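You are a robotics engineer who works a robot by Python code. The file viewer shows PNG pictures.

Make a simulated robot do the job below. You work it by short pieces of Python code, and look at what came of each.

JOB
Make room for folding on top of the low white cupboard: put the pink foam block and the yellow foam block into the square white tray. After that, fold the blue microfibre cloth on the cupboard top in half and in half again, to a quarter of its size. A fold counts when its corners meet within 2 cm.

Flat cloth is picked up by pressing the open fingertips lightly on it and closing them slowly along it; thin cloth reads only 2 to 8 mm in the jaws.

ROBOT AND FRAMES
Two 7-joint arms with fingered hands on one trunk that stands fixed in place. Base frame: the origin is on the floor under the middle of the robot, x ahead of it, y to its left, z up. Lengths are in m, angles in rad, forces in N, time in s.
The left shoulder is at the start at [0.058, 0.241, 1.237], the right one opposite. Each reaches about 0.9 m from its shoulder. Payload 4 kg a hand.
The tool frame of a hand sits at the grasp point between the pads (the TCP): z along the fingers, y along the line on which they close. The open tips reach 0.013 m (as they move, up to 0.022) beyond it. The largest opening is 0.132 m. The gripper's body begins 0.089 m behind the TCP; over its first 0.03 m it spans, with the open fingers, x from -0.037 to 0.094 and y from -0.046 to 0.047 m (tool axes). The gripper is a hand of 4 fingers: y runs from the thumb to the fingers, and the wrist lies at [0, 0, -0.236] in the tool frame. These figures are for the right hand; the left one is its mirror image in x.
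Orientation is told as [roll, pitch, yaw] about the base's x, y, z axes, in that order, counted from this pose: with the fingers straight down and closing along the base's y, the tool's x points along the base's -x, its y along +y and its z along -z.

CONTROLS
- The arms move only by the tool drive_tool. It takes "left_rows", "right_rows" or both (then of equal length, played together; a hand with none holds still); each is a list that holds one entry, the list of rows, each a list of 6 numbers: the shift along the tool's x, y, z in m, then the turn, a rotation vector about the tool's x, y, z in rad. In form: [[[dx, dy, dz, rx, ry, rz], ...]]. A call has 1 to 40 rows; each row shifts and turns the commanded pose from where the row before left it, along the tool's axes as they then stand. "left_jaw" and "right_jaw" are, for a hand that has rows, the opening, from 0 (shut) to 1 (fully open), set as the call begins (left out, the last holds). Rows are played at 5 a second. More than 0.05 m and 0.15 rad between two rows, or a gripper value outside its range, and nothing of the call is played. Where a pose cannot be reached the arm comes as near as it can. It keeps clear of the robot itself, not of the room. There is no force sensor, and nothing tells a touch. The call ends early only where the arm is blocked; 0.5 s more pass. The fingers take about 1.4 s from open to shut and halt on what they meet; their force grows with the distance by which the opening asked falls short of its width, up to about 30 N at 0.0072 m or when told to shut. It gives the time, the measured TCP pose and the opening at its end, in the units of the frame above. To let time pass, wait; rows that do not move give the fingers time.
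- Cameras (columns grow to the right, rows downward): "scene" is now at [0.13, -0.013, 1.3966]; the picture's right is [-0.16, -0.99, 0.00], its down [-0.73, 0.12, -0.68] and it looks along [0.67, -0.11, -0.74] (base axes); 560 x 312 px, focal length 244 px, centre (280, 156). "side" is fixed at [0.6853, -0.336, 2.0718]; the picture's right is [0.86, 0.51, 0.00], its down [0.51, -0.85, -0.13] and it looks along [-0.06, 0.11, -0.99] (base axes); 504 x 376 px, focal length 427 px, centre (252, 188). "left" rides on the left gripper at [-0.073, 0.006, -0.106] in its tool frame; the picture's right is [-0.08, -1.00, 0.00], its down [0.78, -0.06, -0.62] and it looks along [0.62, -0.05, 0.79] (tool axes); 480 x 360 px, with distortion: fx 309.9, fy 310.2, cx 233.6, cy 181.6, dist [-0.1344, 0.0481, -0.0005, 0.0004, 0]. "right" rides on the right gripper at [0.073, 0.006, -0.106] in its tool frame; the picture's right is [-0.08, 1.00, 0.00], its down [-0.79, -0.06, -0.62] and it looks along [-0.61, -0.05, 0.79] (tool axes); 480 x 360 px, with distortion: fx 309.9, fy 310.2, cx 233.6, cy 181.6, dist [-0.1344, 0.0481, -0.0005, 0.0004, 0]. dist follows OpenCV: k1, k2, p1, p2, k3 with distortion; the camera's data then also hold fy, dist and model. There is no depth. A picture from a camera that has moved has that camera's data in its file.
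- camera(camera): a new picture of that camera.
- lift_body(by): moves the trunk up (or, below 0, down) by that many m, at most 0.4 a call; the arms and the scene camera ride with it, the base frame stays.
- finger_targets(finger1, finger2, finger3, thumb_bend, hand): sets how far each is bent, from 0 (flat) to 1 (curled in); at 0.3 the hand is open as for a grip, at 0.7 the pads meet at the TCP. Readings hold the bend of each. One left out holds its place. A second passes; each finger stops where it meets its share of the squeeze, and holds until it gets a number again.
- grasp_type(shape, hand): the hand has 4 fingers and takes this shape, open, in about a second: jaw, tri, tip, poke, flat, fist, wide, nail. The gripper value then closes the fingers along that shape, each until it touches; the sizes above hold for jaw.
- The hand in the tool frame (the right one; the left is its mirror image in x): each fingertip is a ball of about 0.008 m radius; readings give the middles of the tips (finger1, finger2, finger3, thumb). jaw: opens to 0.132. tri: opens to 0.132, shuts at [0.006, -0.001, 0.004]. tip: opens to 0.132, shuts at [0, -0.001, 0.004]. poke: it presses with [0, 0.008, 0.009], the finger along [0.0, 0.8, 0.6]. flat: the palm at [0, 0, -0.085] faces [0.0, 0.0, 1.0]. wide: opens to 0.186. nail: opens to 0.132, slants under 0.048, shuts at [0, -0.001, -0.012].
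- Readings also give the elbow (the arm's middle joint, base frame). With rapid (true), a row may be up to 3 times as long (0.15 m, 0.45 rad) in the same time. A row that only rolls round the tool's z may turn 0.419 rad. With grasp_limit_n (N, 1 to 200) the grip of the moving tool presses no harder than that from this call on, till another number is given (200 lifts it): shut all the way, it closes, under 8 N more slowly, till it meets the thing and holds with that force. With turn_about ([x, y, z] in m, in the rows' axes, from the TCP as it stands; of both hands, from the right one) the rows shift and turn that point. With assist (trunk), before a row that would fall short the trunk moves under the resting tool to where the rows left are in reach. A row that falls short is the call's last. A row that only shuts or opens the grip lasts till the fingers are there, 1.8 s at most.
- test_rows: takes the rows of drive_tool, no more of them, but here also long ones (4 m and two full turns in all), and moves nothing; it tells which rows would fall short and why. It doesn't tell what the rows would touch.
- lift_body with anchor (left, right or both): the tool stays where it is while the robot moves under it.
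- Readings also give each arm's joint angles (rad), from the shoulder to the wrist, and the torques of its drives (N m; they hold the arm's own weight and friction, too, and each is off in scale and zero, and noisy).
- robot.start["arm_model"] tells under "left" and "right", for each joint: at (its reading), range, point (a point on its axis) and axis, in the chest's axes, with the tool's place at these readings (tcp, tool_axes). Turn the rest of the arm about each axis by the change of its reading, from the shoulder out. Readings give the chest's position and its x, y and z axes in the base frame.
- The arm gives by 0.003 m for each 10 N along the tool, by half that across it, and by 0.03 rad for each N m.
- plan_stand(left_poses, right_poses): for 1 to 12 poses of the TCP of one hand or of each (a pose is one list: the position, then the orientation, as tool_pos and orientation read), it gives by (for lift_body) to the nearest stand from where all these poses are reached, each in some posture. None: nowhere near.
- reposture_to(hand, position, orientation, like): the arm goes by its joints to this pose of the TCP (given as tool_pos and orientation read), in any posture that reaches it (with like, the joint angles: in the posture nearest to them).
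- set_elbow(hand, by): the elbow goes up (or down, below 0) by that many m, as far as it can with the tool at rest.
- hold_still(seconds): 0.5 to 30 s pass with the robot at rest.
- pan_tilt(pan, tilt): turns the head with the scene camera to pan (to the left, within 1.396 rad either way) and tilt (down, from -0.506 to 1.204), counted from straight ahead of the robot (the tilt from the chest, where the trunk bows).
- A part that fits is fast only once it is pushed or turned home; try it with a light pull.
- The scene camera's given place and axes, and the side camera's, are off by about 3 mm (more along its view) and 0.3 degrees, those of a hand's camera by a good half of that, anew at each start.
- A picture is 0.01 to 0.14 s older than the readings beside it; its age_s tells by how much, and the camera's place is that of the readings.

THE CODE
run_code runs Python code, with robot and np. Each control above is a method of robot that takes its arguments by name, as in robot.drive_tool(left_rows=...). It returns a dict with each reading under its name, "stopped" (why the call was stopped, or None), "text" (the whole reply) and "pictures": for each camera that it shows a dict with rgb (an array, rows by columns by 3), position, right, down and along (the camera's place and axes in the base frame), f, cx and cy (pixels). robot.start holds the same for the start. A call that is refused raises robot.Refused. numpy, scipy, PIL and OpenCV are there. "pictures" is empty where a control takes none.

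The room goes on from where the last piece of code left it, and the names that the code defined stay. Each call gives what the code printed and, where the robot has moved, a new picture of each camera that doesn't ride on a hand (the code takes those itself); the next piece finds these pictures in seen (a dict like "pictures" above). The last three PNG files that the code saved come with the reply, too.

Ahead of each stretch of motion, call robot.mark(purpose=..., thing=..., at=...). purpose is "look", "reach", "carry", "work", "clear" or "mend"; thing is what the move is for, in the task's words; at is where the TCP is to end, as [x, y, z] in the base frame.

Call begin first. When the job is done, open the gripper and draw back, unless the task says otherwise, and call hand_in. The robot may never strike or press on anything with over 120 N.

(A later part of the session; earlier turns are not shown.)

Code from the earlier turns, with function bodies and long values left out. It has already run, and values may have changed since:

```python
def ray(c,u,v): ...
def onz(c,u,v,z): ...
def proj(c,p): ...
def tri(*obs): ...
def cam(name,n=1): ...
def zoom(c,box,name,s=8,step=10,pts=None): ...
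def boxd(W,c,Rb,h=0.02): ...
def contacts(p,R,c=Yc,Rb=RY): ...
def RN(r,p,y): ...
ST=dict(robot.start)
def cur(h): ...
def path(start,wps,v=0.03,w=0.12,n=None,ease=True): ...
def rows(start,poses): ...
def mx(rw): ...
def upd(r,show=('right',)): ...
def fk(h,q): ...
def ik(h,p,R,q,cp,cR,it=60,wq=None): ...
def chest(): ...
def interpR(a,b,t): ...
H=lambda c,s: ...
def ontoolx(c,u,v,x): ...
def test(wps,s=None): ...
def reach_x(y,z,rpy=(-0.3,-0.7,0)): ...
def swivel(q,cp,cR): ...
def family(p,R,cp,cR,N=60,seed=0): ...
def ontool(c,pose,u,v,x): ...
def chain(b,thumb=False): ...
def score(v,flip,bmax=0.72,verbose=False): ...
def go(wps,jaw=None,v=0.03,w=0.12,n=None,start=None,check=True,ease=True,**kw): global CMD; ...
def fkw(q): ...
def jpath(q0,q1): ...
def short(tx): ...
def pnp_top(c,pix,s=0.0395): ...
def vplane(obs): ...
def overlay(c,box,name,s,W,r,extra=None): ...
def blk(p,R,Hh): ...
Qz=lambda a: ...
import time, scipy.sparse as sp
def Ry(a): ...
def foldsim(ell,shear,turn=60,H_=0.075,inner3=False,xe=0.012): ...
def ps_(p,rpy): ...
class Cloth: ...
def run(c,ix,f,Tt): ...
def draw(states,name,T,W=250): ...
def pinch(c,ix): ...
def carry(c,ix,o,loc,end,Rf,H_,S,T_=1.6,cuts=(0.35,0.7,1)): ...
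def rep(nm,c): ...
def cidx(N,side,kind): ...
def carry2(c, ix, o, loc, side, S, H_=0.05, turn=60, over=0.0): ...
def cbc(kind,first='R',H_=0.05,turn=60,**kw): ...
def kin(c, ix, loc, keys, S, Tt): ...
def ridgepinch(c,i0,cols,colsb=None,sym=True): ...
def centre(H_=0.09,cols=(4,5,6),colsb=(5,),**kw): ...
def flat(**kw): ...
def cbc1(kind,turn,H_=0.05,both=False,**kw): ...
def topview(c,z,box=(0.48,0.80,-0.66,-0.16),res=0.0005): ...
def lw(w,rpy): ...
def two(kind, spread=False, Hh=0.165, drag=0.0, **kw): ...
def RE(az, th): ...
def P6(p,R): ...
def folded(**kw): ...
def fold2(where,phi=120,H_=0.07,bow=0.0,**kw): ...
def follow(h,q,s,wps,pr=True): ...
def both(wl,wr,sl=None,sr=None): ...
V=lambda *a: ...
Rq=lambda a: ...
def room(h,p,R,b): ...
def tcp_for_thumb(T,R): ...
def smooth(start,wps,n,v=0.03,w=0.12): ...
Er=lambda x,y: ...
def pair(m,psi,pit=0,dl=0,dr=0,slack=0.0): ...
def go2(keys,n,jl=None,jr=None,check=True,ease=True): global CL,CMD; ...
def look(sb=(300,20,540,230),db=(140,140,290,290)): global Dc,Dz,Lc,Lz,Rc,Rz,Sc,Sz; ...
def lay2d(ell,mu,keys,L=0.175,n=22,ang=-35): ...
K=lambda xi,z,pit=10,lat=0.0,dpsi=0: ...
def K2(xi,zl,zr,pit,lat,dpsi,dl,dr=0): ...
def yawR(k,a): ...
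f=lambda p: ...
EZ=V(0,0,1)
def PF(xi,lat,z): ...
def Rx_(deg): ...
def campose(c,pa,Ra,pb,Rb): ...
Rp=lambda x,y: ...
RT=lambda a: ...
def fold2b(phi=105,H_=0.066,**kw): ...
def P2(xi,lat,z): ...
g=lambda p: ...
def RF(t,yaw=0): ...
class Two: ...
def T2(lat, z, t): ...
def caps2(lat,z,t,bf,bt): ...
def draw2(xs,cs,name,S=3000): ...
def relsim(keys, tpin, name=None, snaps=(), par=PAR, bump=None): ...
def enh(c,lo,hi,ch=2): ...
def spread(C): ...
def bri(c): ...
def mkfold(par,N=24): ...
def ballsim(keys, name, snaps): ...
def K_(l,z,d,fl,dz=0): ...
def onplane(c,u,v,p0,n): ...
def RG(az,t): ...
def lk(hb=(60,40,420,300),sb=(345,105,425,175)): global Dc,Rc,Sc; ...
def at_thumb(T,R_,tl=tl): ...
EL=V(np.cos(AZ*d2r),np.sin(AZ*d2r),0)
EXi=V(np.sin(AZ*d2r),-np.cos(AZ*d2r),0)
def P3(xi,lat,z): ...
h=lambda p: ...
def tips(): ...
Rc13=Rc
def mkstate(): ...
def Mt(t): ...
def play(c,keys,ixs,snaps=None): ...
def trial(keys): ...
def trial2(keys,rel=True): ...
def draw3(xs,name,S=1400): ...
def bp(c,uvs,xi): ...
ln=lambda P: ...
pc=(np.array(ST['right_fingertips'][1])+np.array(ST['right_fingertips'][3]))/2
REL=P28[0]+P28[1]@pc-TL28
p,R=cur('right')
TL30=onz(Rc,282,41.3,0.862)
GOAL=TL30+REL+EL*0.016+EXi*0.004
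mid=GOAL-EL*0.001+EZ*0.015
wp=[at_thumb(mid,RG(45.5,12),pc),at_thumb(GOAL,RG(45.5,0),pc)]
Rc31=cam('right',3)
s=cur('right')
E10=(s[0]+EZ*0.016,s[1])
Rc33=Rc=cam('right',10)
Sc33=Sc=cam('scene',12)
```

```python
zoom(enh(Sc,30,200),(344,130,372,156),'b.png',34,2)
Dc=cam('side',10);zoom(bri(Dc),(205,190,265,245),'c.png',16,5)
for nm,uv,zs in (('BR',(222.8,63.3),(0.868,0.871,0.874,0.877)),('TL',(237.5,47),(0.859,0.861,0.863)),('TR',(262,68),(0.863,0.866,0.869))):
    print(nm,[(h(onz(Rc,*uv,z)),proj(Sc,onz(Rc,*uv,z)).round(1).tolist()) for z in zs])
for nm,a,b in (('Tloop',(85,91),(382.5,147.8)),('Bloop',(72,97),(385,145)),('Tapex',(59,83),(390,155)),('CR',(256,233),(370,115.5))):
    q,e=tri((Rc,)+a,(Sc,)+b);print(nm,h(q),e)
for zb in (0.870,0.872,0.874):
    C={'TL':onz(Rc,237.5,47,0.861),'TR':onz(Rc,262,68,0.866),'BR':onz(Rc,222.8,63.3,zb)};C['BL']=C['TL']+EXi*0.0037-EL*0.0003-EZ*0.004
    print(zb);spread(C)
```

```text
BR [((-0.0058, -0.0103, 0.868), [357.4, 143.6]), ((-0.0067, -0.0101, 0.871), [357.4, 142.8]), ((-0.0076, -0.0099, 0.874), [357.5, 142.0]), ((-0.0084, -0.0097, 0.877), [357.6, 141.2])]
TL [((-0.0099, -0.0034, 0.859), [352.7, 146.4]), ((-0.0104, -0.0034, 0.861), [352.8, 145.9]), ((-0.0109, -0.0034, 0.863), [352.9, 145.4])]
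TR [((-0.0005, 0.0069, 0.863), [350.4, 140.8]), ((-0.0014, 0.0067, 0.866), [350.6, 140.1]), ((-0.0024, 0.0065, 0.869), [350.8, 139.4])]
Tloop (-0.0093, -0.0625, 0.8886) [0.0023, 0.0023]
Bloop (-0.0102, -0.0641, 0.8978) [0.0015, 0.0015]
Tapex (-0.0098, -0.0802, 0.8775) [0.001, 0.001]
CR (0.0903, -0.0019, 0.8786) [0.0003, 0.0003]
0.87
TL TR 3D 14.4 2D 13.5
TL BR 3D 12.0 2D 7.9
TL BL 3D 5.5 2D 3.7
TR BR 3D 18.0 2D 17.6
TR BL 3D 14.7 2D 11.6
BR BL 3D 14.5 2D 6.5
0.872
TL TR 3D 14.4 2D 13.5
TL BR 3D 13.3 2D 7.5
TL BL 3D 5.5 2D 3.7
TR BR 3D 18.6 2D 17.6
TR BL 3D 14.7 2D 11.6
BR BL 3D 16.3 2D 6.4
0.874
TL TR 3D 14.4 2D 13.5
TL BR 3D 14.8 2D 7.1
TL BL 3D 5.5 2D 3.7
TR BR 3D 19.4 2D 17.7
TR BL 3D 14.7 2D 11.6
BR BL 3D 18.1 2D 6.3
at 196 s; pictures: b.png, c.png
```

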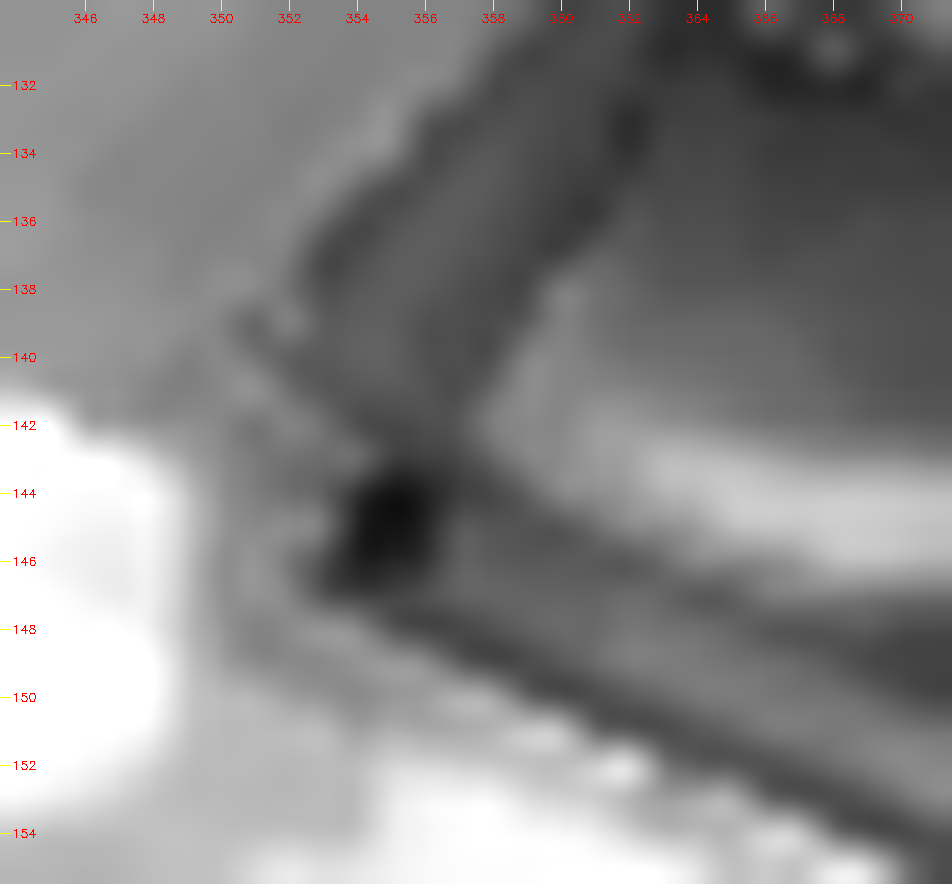

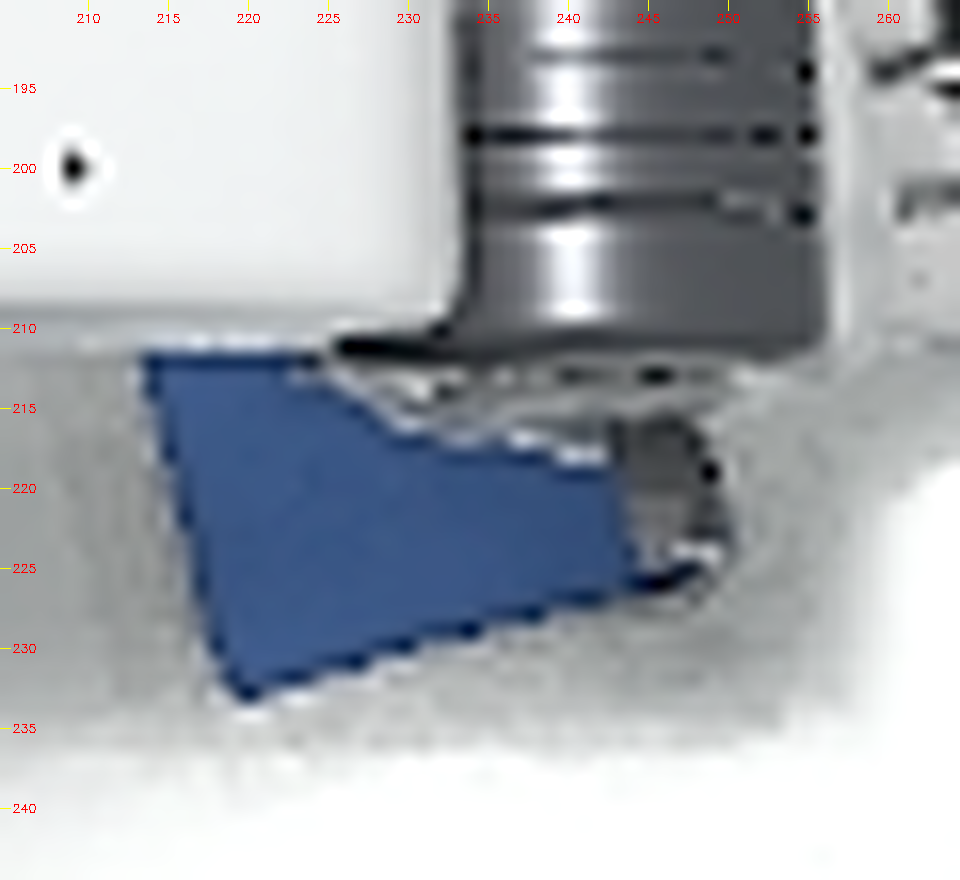

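```python
s=cur('right')
wp=[(s[0]+EZ*0.022-EL*0.008,s[1]),(s[0]+EZ*0.035-EL*0.055-EXi*0.012,s[1])]
robot.mark(purpose='clear',thing='blue microfibre cloth',at=[float(a) for a in wp[-1][0]])
r=go(wp,n=6,start=s)
print(tips())
time.sleep(1.0)
Rc34=Rc=cam('right',12);Sc34=Sc=cam('scene',12);P34=cur('right')
for k_,v_ in C.items(): print(k_,proj(Rc,v_).round(1))
u0,v0=proj(Rc,C['TL']).astype(int)
zoom(bri(Rc),(100,0,460,280),'c.png',4,20);zoom(enh(Rc,35,170),(u0-30,max(0,v0-15),u0+40,max(0,v0-15)+55),'a.png',18,5)
```

```text
t 197.3 stopped None
right [0.5693, -0.2926, 0.9311] [  0.1   0.2 -44.5] gap 0.0546 bend [0.42, 0.42, 0.42, 0.69] 
  q [2.909, 0.621, 0.408, 1.864, -0.864, -1.052, -0.218] elbow [0.3188, -0.4279, 1.3051] 
  tq [12.92, -5.02, 4.06, -4.48, 0.15, -0.03, -0.1]
rows (6, np.float64(0.017), np.float64(0.0)) err [-0.      0.0011 -0.001 ] [-0.1 -0.1 -0.2] ["right joints allow a turn about the tool's z of: [3.316, -2.967]"]
[(-0.0085, -0.0086, 0.925), (0.0152, -0.0098, 0.9261), (0.0383, -0.0099, 0.9255), (0.0129, -0.0747, 0.9288)]
TL [338.1  44.9]
TR [357.1  62.3]
BR [332.3  57.4]
BL [335.1  49.8]
at 197 s; pictures: scene, side, c.png, a.png
```

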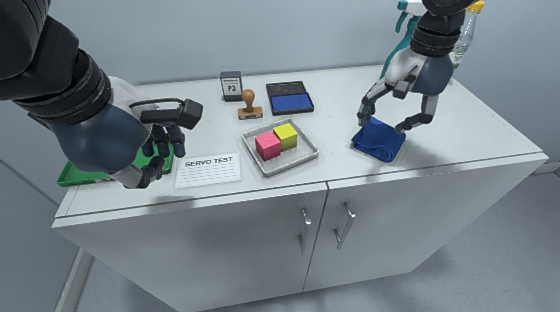

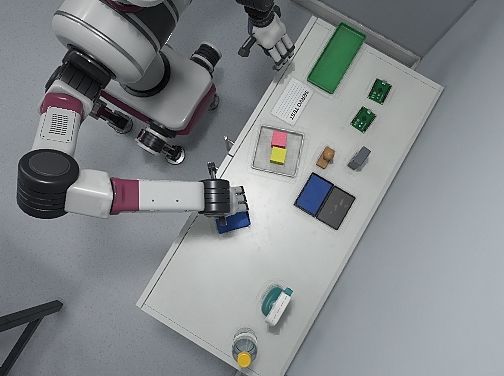

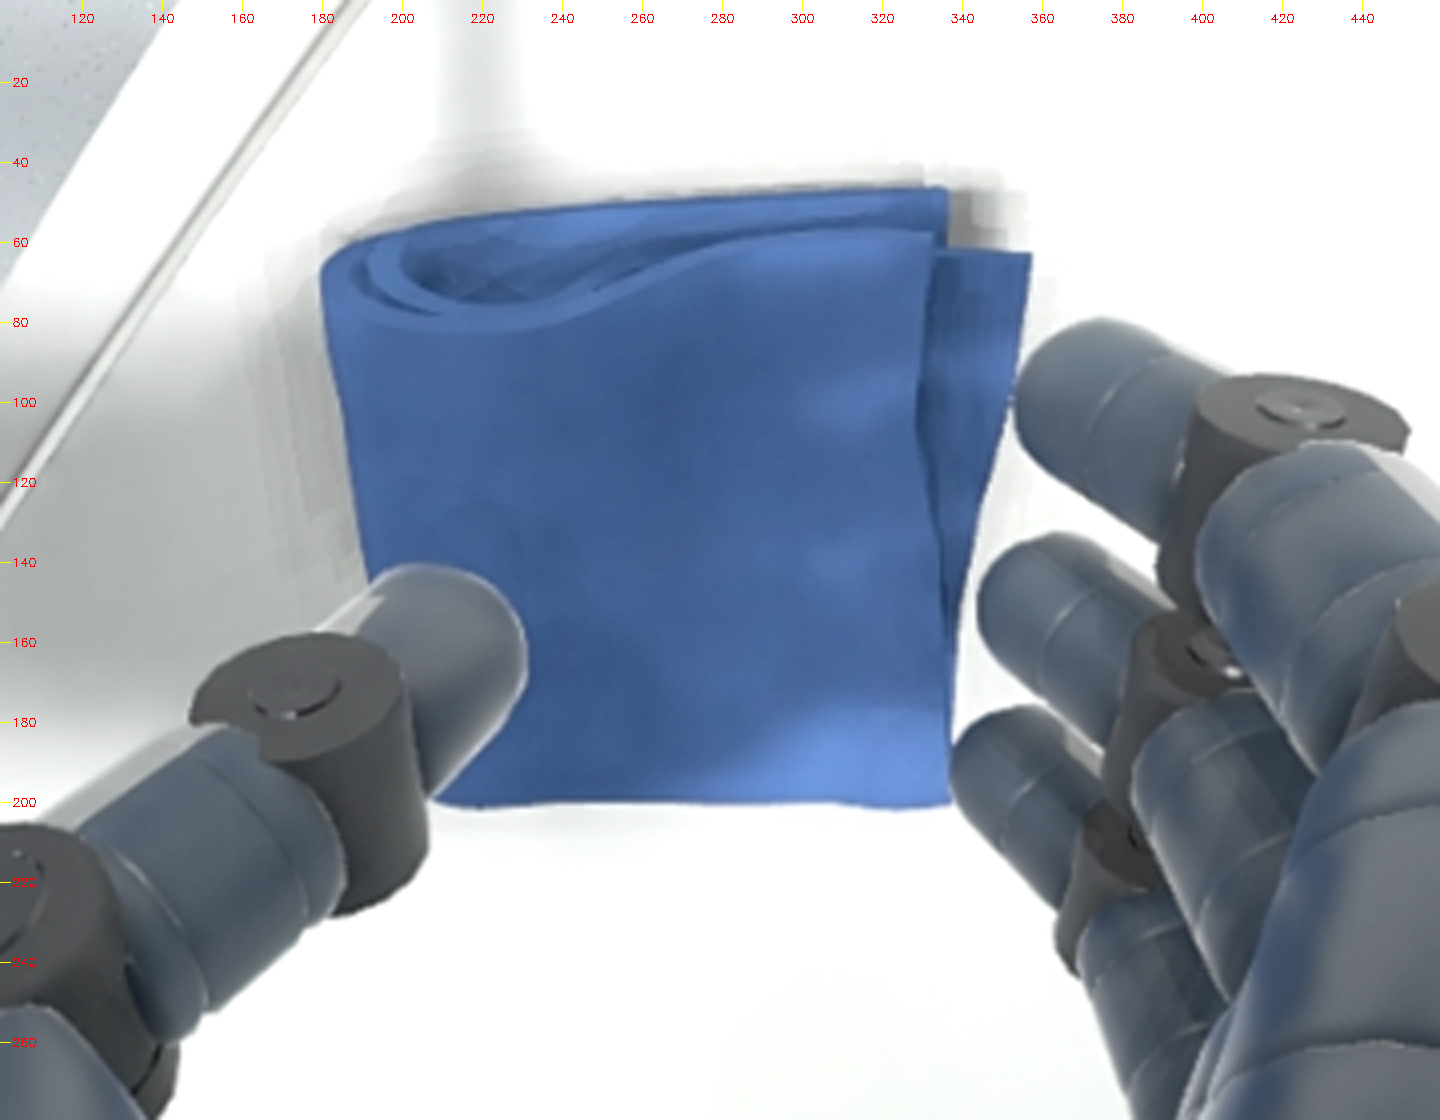

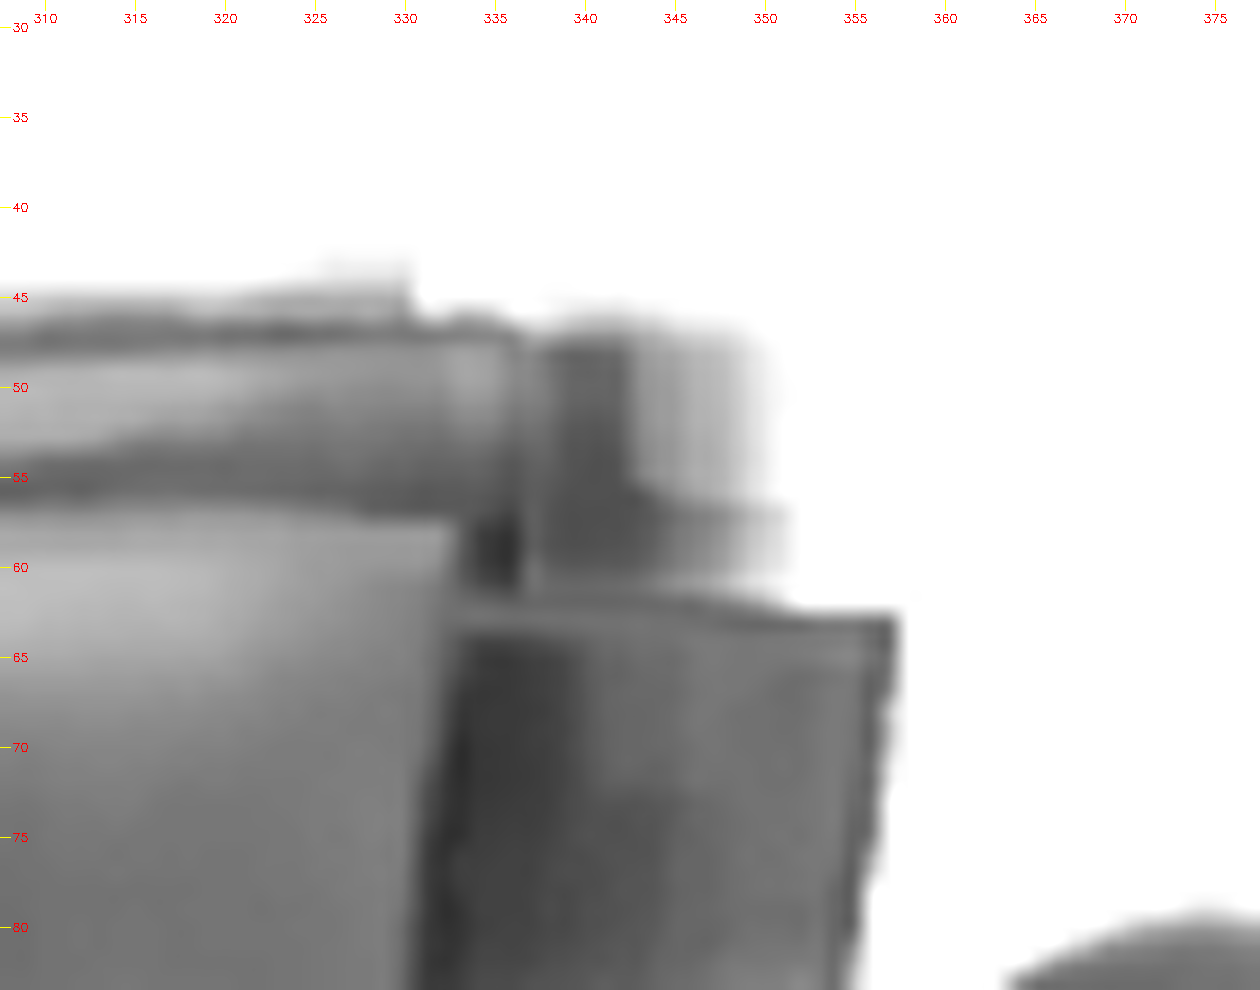

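```python
O={'TL':((237.7,47.3),(335.5,47.6)),'TR':((262,67.8),(357.3,63.7)),'BR':((222.9,63.2),(332.5,58.6))}
def solve(O,zTL=0.861):
    # shift the second camera so that TL comes out on the second layer
    c2=dict(Rc34);Pt=onz(Rc33,*O['TL'][0],zTL);o,d=ray(Rc34,*O['TL'][1]);w=Pt-o;c2['position']=o+(w-d*(w@d))
    return {k:tri((Rc33,)+a,(c2,)+b) for k,(a,b) in O.items()},(c2['position']-o).round(4)
Q,sh=solve(O);print(sh,{k:(h(v[0]),v[1]) for k,v in Q.items()})
C={k:v[0] for k,v in Q.items()};C['BL']=C['TL']+EXi*0.0037-EL*0.0003-EZ*0.004;spread(C)
rng=np.random.default_rng(0);D=[]
for i in range(300):
    Q,_=solve({k:tuple(tuple(np.array(a)+rng.normal(0,0.5,2)) for a in v) for k,v in O.items()},0.861+rng.normal(0,0.001))
    bl=Q['TL'][0]+EXi*0.0037-EZ*0.004+np.r_[rng.normal(0,0.001,2),rng.normal(0,0.0007)]
    D.append([np.linalg.norm(Q['TR'][0]-Q['BR'][0]),np.linalg.norm(bl-Q['BR'][0])])
D=np.array(D)*1000;print(D.mean(0),D.std(0),(D>20).mean(0))
for nm,a,b in (('Bloop top',(80,98),(222,82)),('Bapex',(43,87),(181,68))):
    q,e=tri((Rc33,)+a,(Rc34,)+b);print(nm,h(q),e)
```

```text
[0.     0.0019 0.0001] {'TL': ((-0.0103, -0.0033, 0.861), [0.0, 0.0]), 'TR': ((-0.0033, 0.0064, 0.8712), [0.0002, 0.0002]), 'BR': ((-0.0092, -0.0096, 0.8783), [0.0003, 0.0003])}
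TL TR 3D 15.7 2D 11.9
TL BR 3D 18.4 2D 6.4
TL BL 3D 5.5 2D 3.7
TR BR 3D 18.5 2D 17.0
TR BL 3D 17.7 2D 10.5
BR BL 3D 22.3 2D 6.5
[18.44275162 22.30560951] [0.89452747 1.50760715] [0.04666667 0.94      ]
Bloop top (-0.0049, -0.068, 0.8886) [0.0002, 0.0002]
Bapex (-0.0096, -0.0892, 0.8775) [0.0011, 0.0011]
at 197 s; pictures: none, as the robot has not moved
```

```python
zoom(enh(Rc33,90,255),(215,30,285,90),'a.png',16,5);zoom(enh(Rc34,90,255),(315,32,372,81),'b.png',20,5)
c2=dict(Rc34);c2['position']=Rc34['position']+sh
for a in ((230.5,39.5),(260.5,59),(255.5,59),(248.3,51.5),(271.5,74.7),(278.7,81.7)):
    print(a,proj(c2,onz(Rc33,*a,0.855)).round(1))
zoom(enh(Rc13,35,170),(235,50,315,110),'c.png',14,5)
```

```text
(230.5, 39.5) [327.7  41.1]
(260.5, 59) [348.8  57.5]
(255.5, 59) [344.9  57.4]
(248.3, 51.5) [340.2  51.2]
(271.5, 74.7) [355.6  70.4]
(278.7, 81.7) [360.4  76.2]
at 197 s; pictures: a.png, b.png, c.png
```

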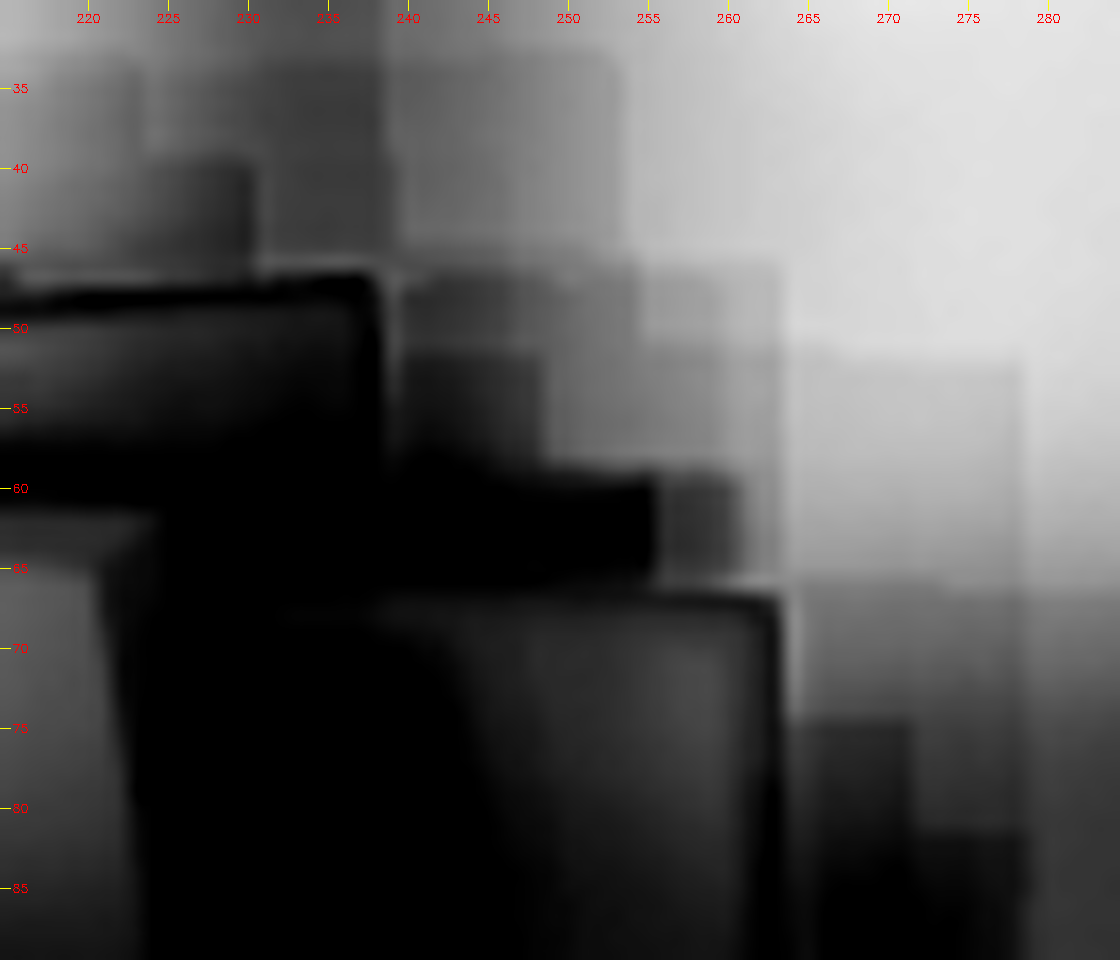

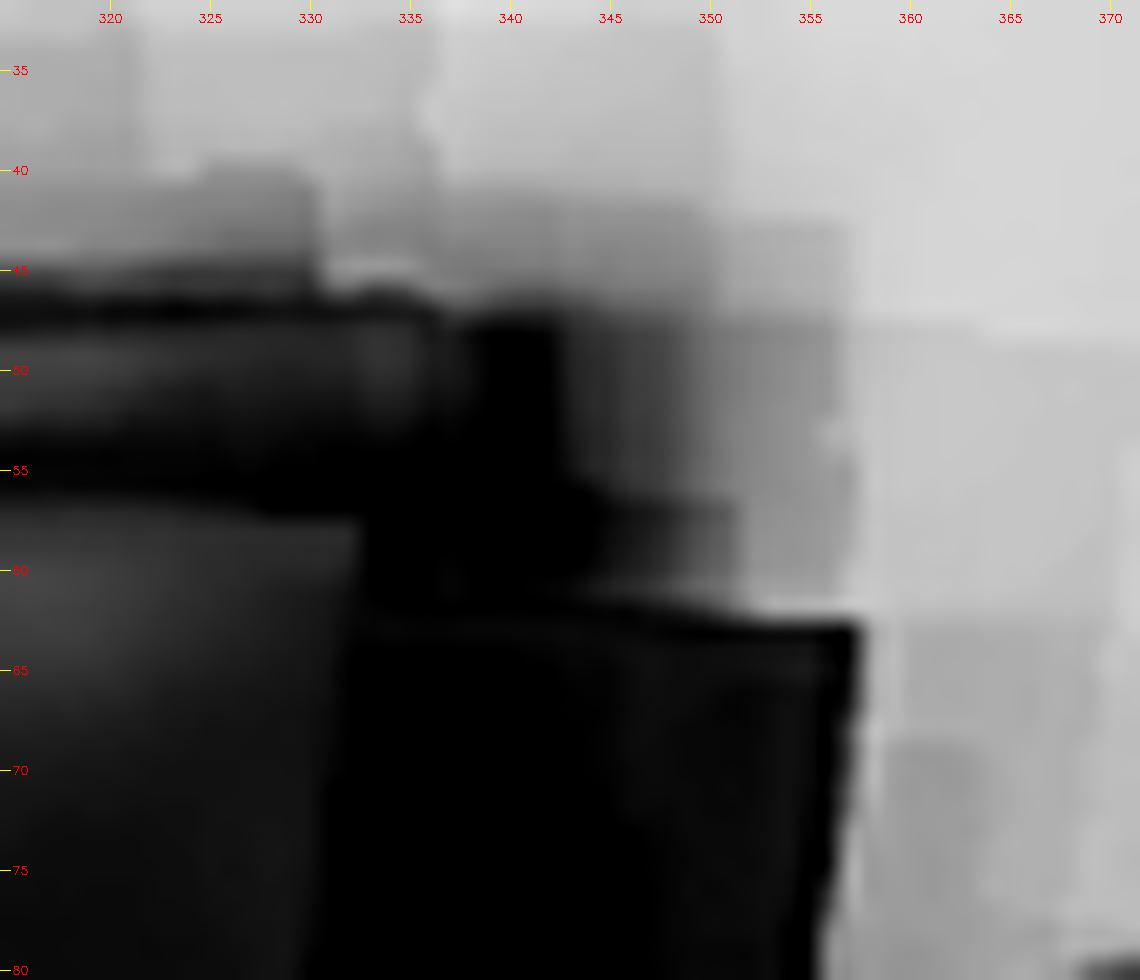

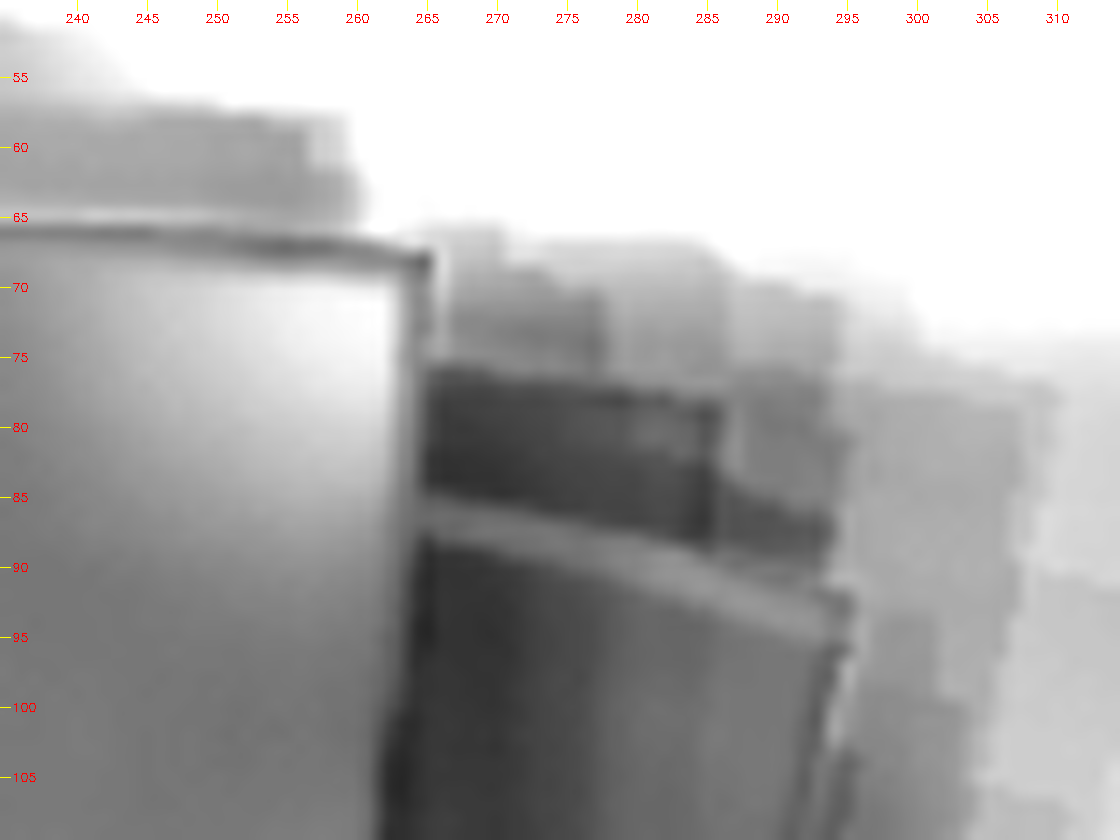

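```python
SH=[((230.5,39.5),(330.4,40.0)),((260.7,59),(351.5,56.5))]
def solve2(O,SH):
    c2=dict(Rc34);dl=[]
    for a,b in SH:
        Pt=onz(Rc33,*a,0.855);o,d=ray(Rc34,*b);w=Pt-o;dl.append(w-d*(w@d))
    c2['position']=np.array(Rc34['position'])+np.mean(dl,0)
    return {k:tri((Rc33,)+a,(c2,)+b) for k,(a,b) in O.items()},np.round(dl,4),c2
Q,dl,c2=solve2(O,SH);print(dl,{k:(h(v[0]),v[1]) for k,v in Q.items()})
O2={'TL':((238.2,46.4),(336.5,46.3)),'TR':((263.4,66.4),(357.5,62.4)),'BR':((225.0,61.3),(333,57.3)),'BRtop':((220.7,65),(331.7,60.5))}
Q2,dl,c2=solve2(O2,SH);print({k:(h(v[0]),v[1]) for k,v in Q2.items()})
print('loop',h(tri((Rc33,80,98),(c2,222,82))[0]))
for k_ in Q: print(k_,proj(Sc34,Q[k_][0]).round(1))
zoom(enh(Sc34,30,200),(344,130,372,156),'b.png',34,2,pts=[Q[k_][0] for k_ in Q])
```

```text
[[-0.0006  0.0004 -0.0002]
 [-0.0005  0.0005 -0.0002]] {'TL': ((-0.0088, -0.0035, 0.8562), [0.0003, 0.0003]), 'TR': ((-0.0016, 0.0067, 0.8663), [0.0001, 0.0001]), 'BR': ((-0.0077, -0.0099, 0.874), [0.0001, 0.0001])}
{'TL': ((-0.0095, -0.0031, 0.857), [0.0001, 0.0001]), 'TR': ((-0.0016, 0.0075, 0.8643), [0.0, 0.0]), 'BR': ((-0.0077, -0.009, 0.8719), [0.0, 0.0]), 'BRtop': ((-0.0074, -0.0108, 0.8758), [0.0001, 0.0001])}
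loop (-0.0052, -0.0681, 0.8884)
TL [352.4 147. ]
TR [350.3 140. ]
BR [357.2 142. ]
at 197 s; pictures: b.png
```

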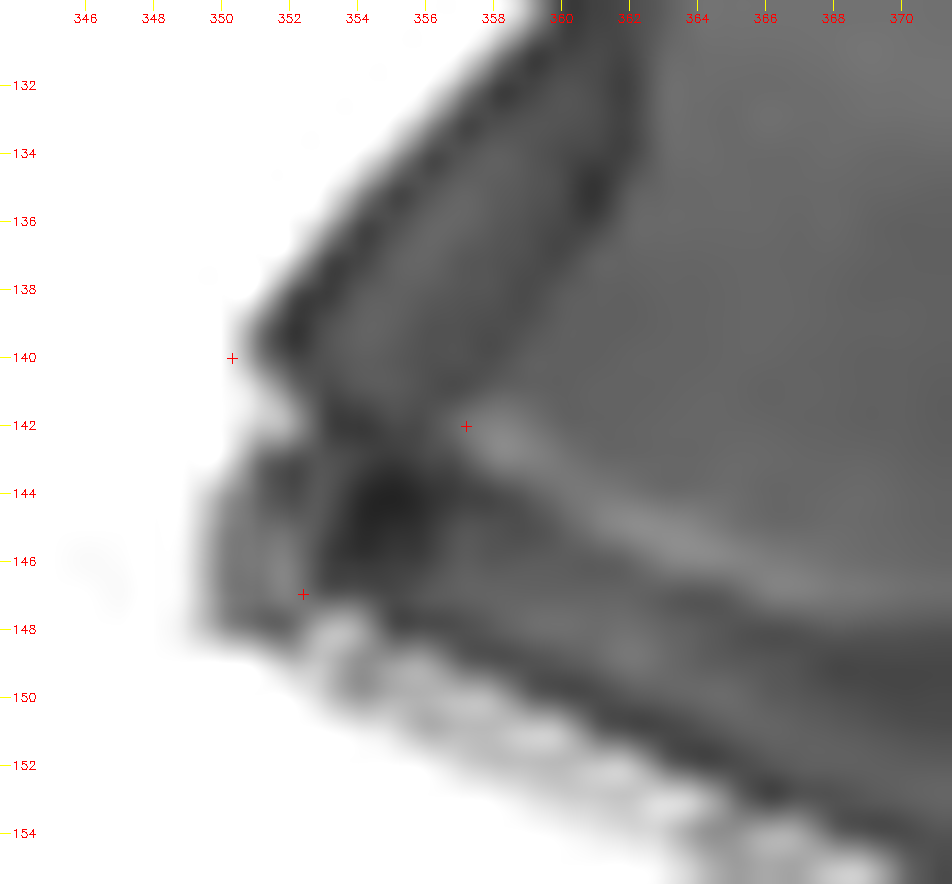

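```python
r=upd(robot.hold_still(seconds=6))
Rc35=Rc=cam('right',12);Sc35=Sc=cam('scene',12)
zoom(enh(Rc,35,170),(308,29,378,84),'a.png',18,5)
d=(Rc35['rgb'].astype(float)-Rc34['rgb'].astype(float)).mean(2)
dd=dict(Rc);dd['rgb']=np.repeat(np.clip(128+d*4,0,255)[...,None],3,2).astype(np.uint8);zoom(dd,(160,20,400,220),'b.png',5,10)
```

```text
t 203.3 stopped None
right [0.5695, -0.2925, 0.9312] [ -0.1   0.4 -44.4] gap 0.0546 bend [0.42, 0.42, 0.42, 0.69] 
  q [2.908, 0.62, 0.41, 1.862, -0.862, -1.056, -0.22] elbow [0.3188, -0.4279, 1.3051] 
  tq [12.86, -4.59, 4.04, -4.32, 0.08, 0.06, -0.1]
at 203 s; pictures: scene, side, a.png, b.png
```

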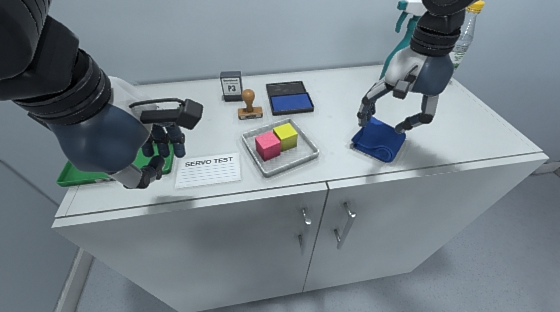

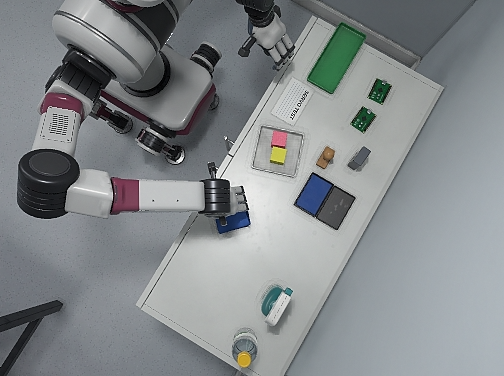

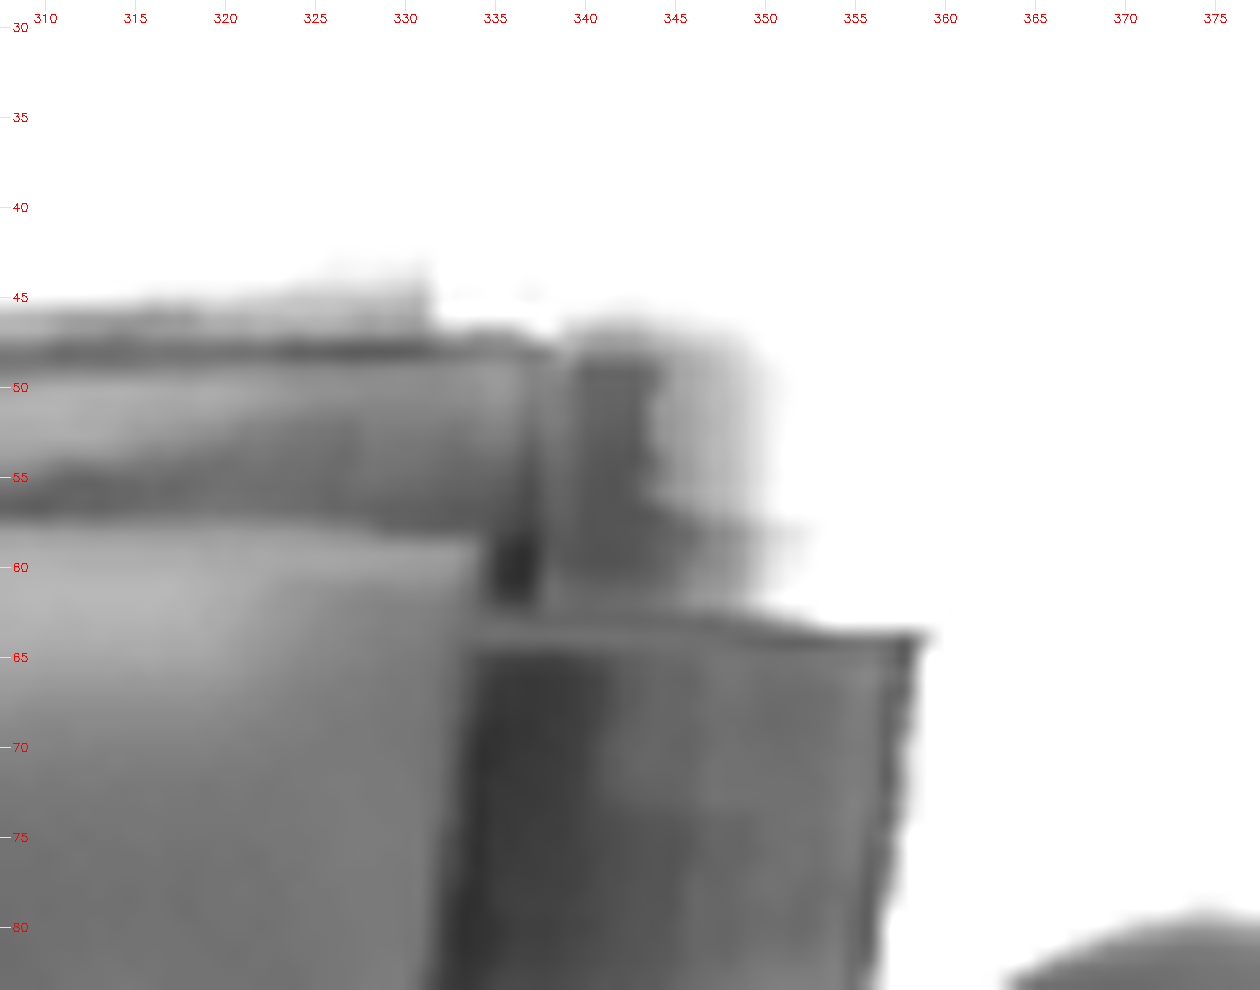

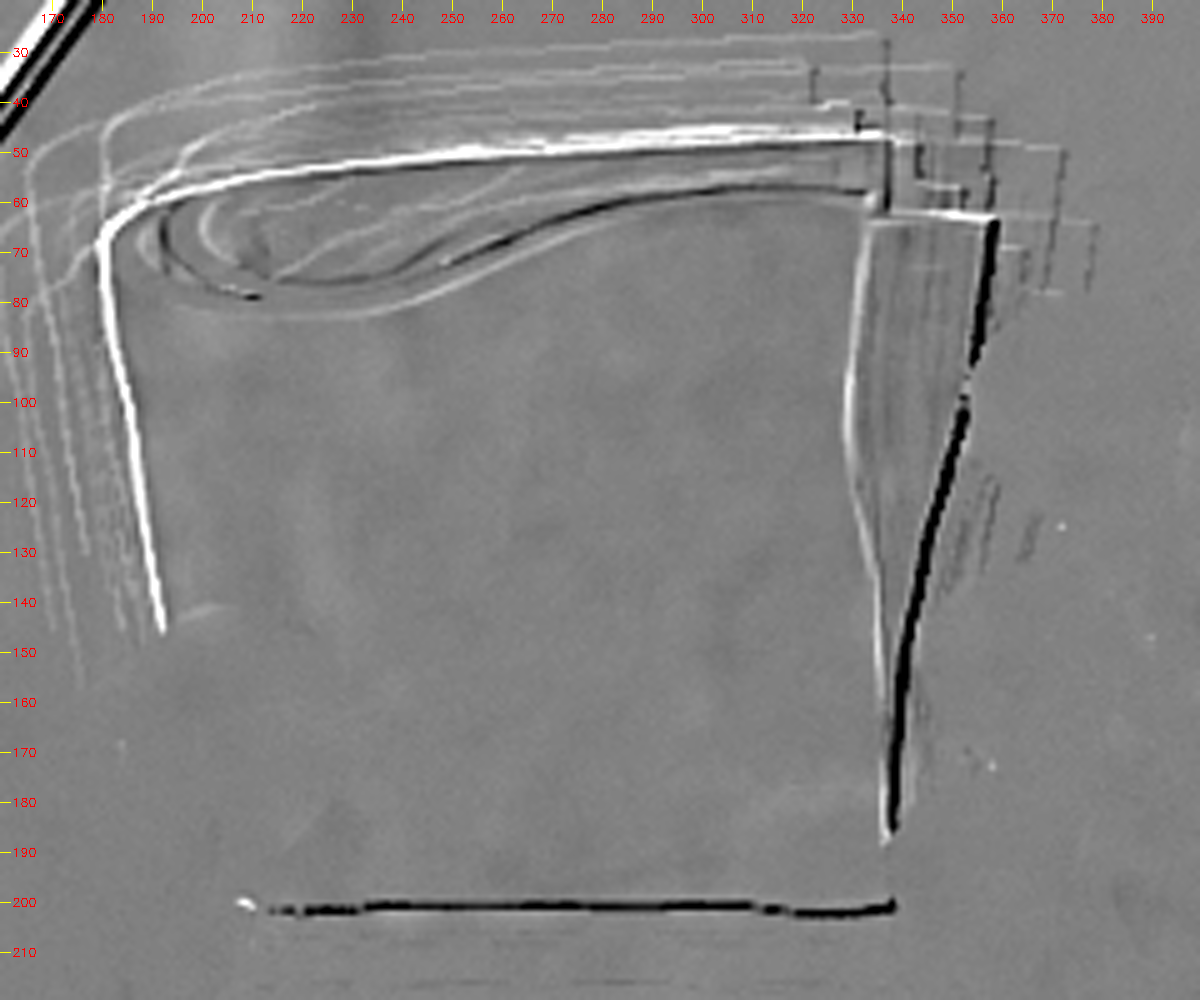

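```python
s=cur('right');tl=np.array(ST['right_fingertips'][3]);print(tl)
RP=RG(45.5,-3)
wp=[at_thumb(P3(0.002,-0.035,0.916),RG(45.5,-2),tl),at_thumb(P3(-0.006,-0.0105,0.889),RP,tl)]
robot.mark(purpose='reach',thing='blue microfibre cloth',at=[float(a) for a in wp[-1][0]])
r=go(wp,n=7,start=s)
print(tips())
Rc36=Rc=cam('right',10);Sc=cam('scene',8);P36=cur('right')
for k_ in Q: print(k_,proj(Rc,Q[k_][0]).round(1))
zoom(enh(Rc,30,170),(165,90,265,185),'a.png',11,5);zoom(enh(Sc,30,200),(340,120,380,156),'b.png',26,2)
```

```text
[ 0.0003 -0.0113  0.0023]
t 205.1 stopped None
right [0.5991, -0.2329, 0.8937] [  3.   -0.3 -44.7] gap 0.0546 bend [0.42, 0.42, 0.42, 0.69] 
  q [2.782, 0.496, 0.478, 1.826, -0.859, -0.908, -0.115] elbow [0.3633, -0.3938, 1.2946] 
  tq [13.55, -2.11, 3.58, -4.14, -0.01, 0.2, -0.09]
rows (7, np.float64(0.015), np.float64(0.013)) err [-0.0001 -0.      0.0018] [-0.2 -0.2 -0.2] ["right joints allow a turn about the tool's z of: [4.189, -3.142]"]
[(-0.0271, 0.0557, 0.8902), (-0.0034, 0.0544, 0.8914), (0.0197, 0.0542, 0.891), (-0.0061, -0.0105, 0.8908)]
TL [223.9 115. ]
TR [246.9 134.9]
BR [211.5 135.9]
at 205 s; pictures: scene, side, a.png, b.png
```

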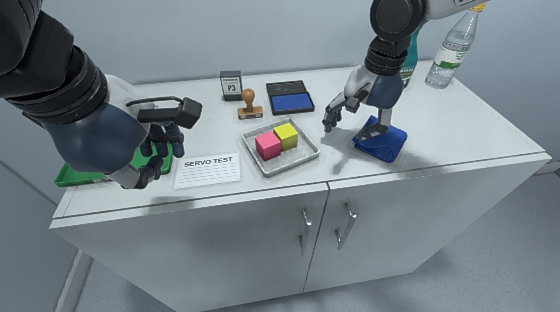

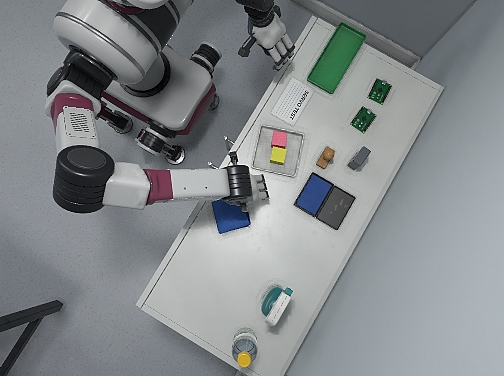

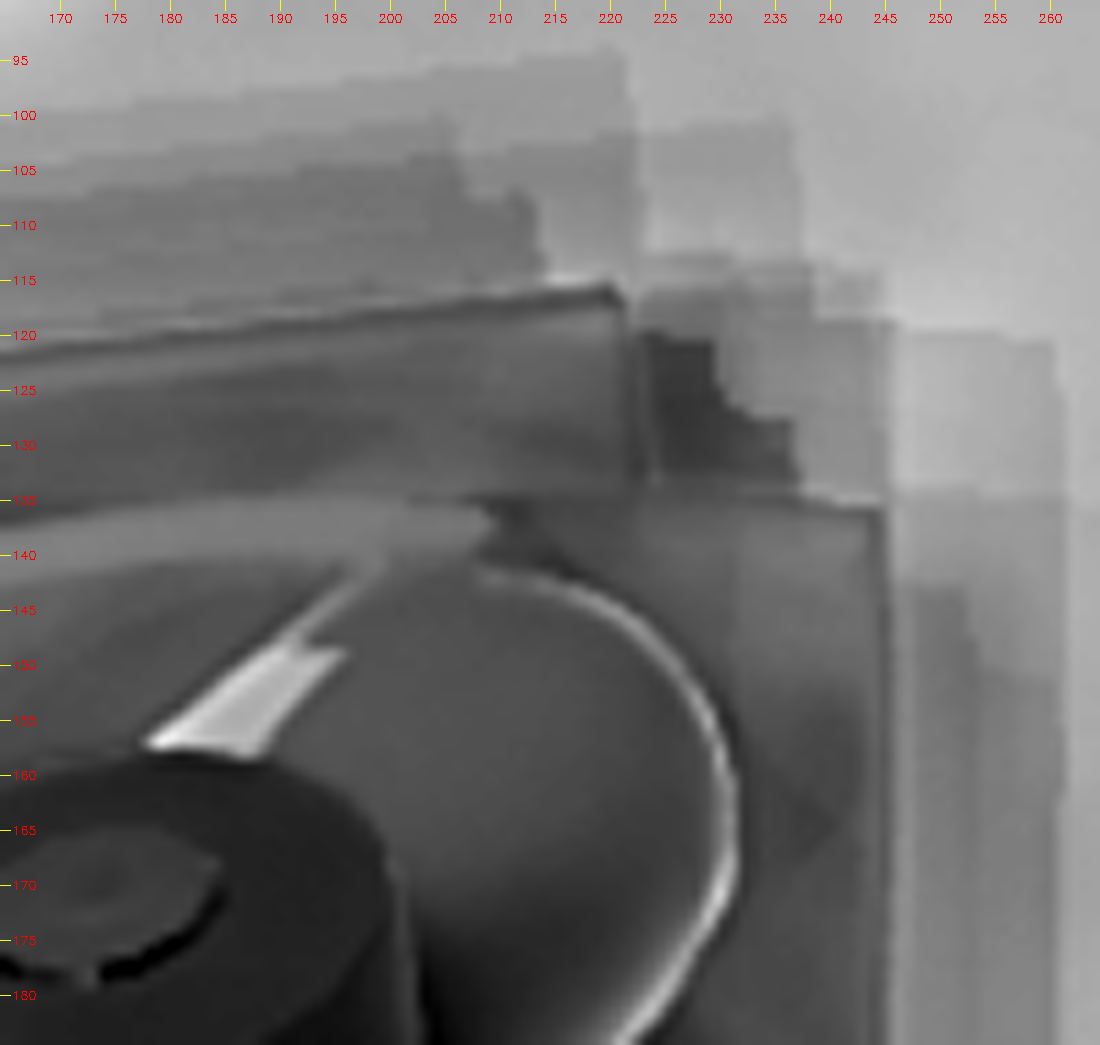

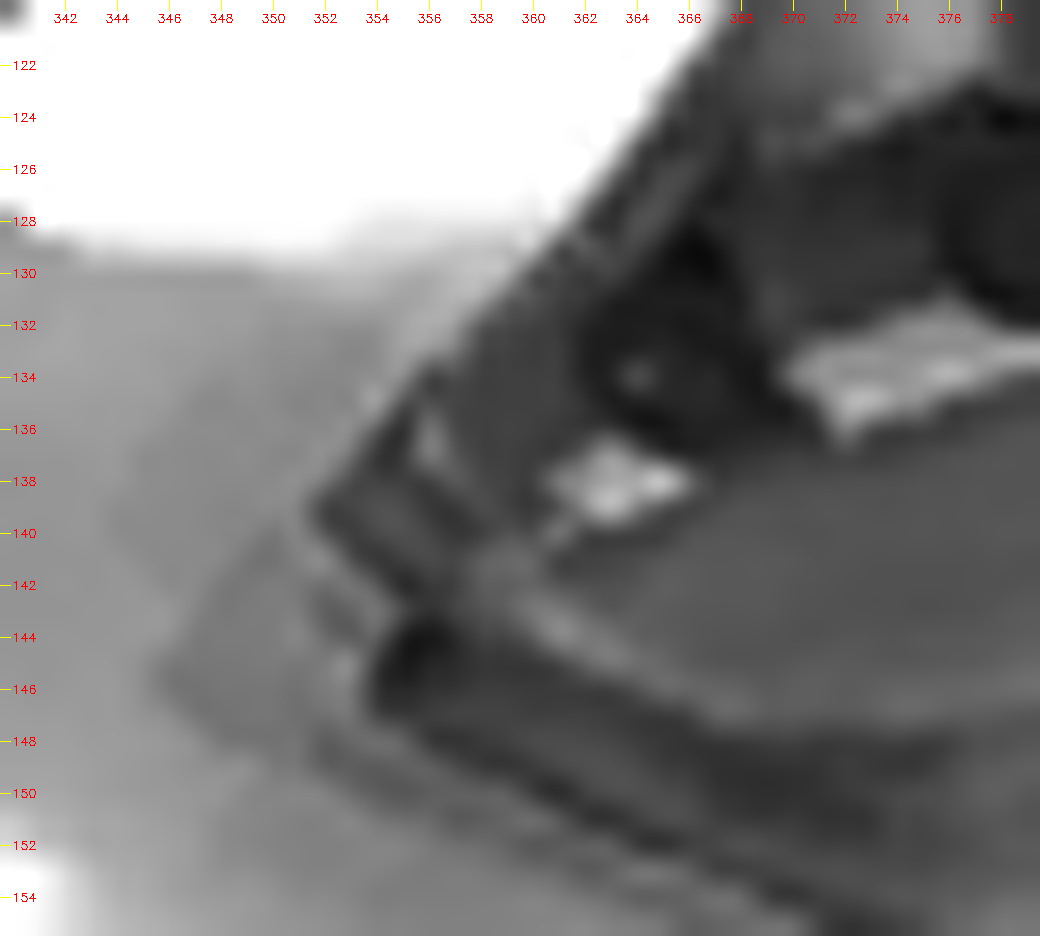

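```python
s=cur('right')
ps=[(s[0]-EL*0.0008*min(1,u*2)+EXi*0.0007*min(1,u*2)-EZ*0.0185*u,s[1]) for u in (0.3,0.6,0.85,1)]
robot.mark(purpose='work',thing='blue microfibre cloth',at=[float(a) for a in ps[-1][0]])
r=upd(robot.drive_tool(right_rows=[rows(s,ps)]));CMD=ps[-1]
print(tips(),ST['right_fingertips'])
Rc37=Rc=cam('right',10);Sc=cam('scene',8);P37=cur('right')
zoom(enh(Rc,30,170),(150,110,270,210),'a.png',10,5);zoom(enh(Sc,30,200),(342,120,402,166),'b.png',20,5)
```

```text
t 206.2 stopped None
right [0.5983, -0.235, 0.875] [  2.8  -0.3 -44.7] gap 0.0542 bend [0.42, 0.42, 0.42, 0.69] 
  q [2.752, 0.49, 0.459, 1.833, -0.878, -0.864, -0.108] elbow [0.3711, -0.392, 1.2886] 
  tq [13.52, -2.58, 2.9, -3.75, 0.04, 0.06, -0.06]
[(-0.0263, 0.0536, 0.8713), (-0.0026, 0.0523, 0.8725), (0.0205, 0.0521, 0.8722), (-0.0052, -0.0126, 0.8721)] [[0.0233, 0.0542, 0.0062], [-0.0004, 0.0536, 0.0051], [-0.0235, 0.0541, 0.0056], [0.0003, -0.0113, 0.0023]]
at 206 s; pictures: scene, side, a.png, b.png
```

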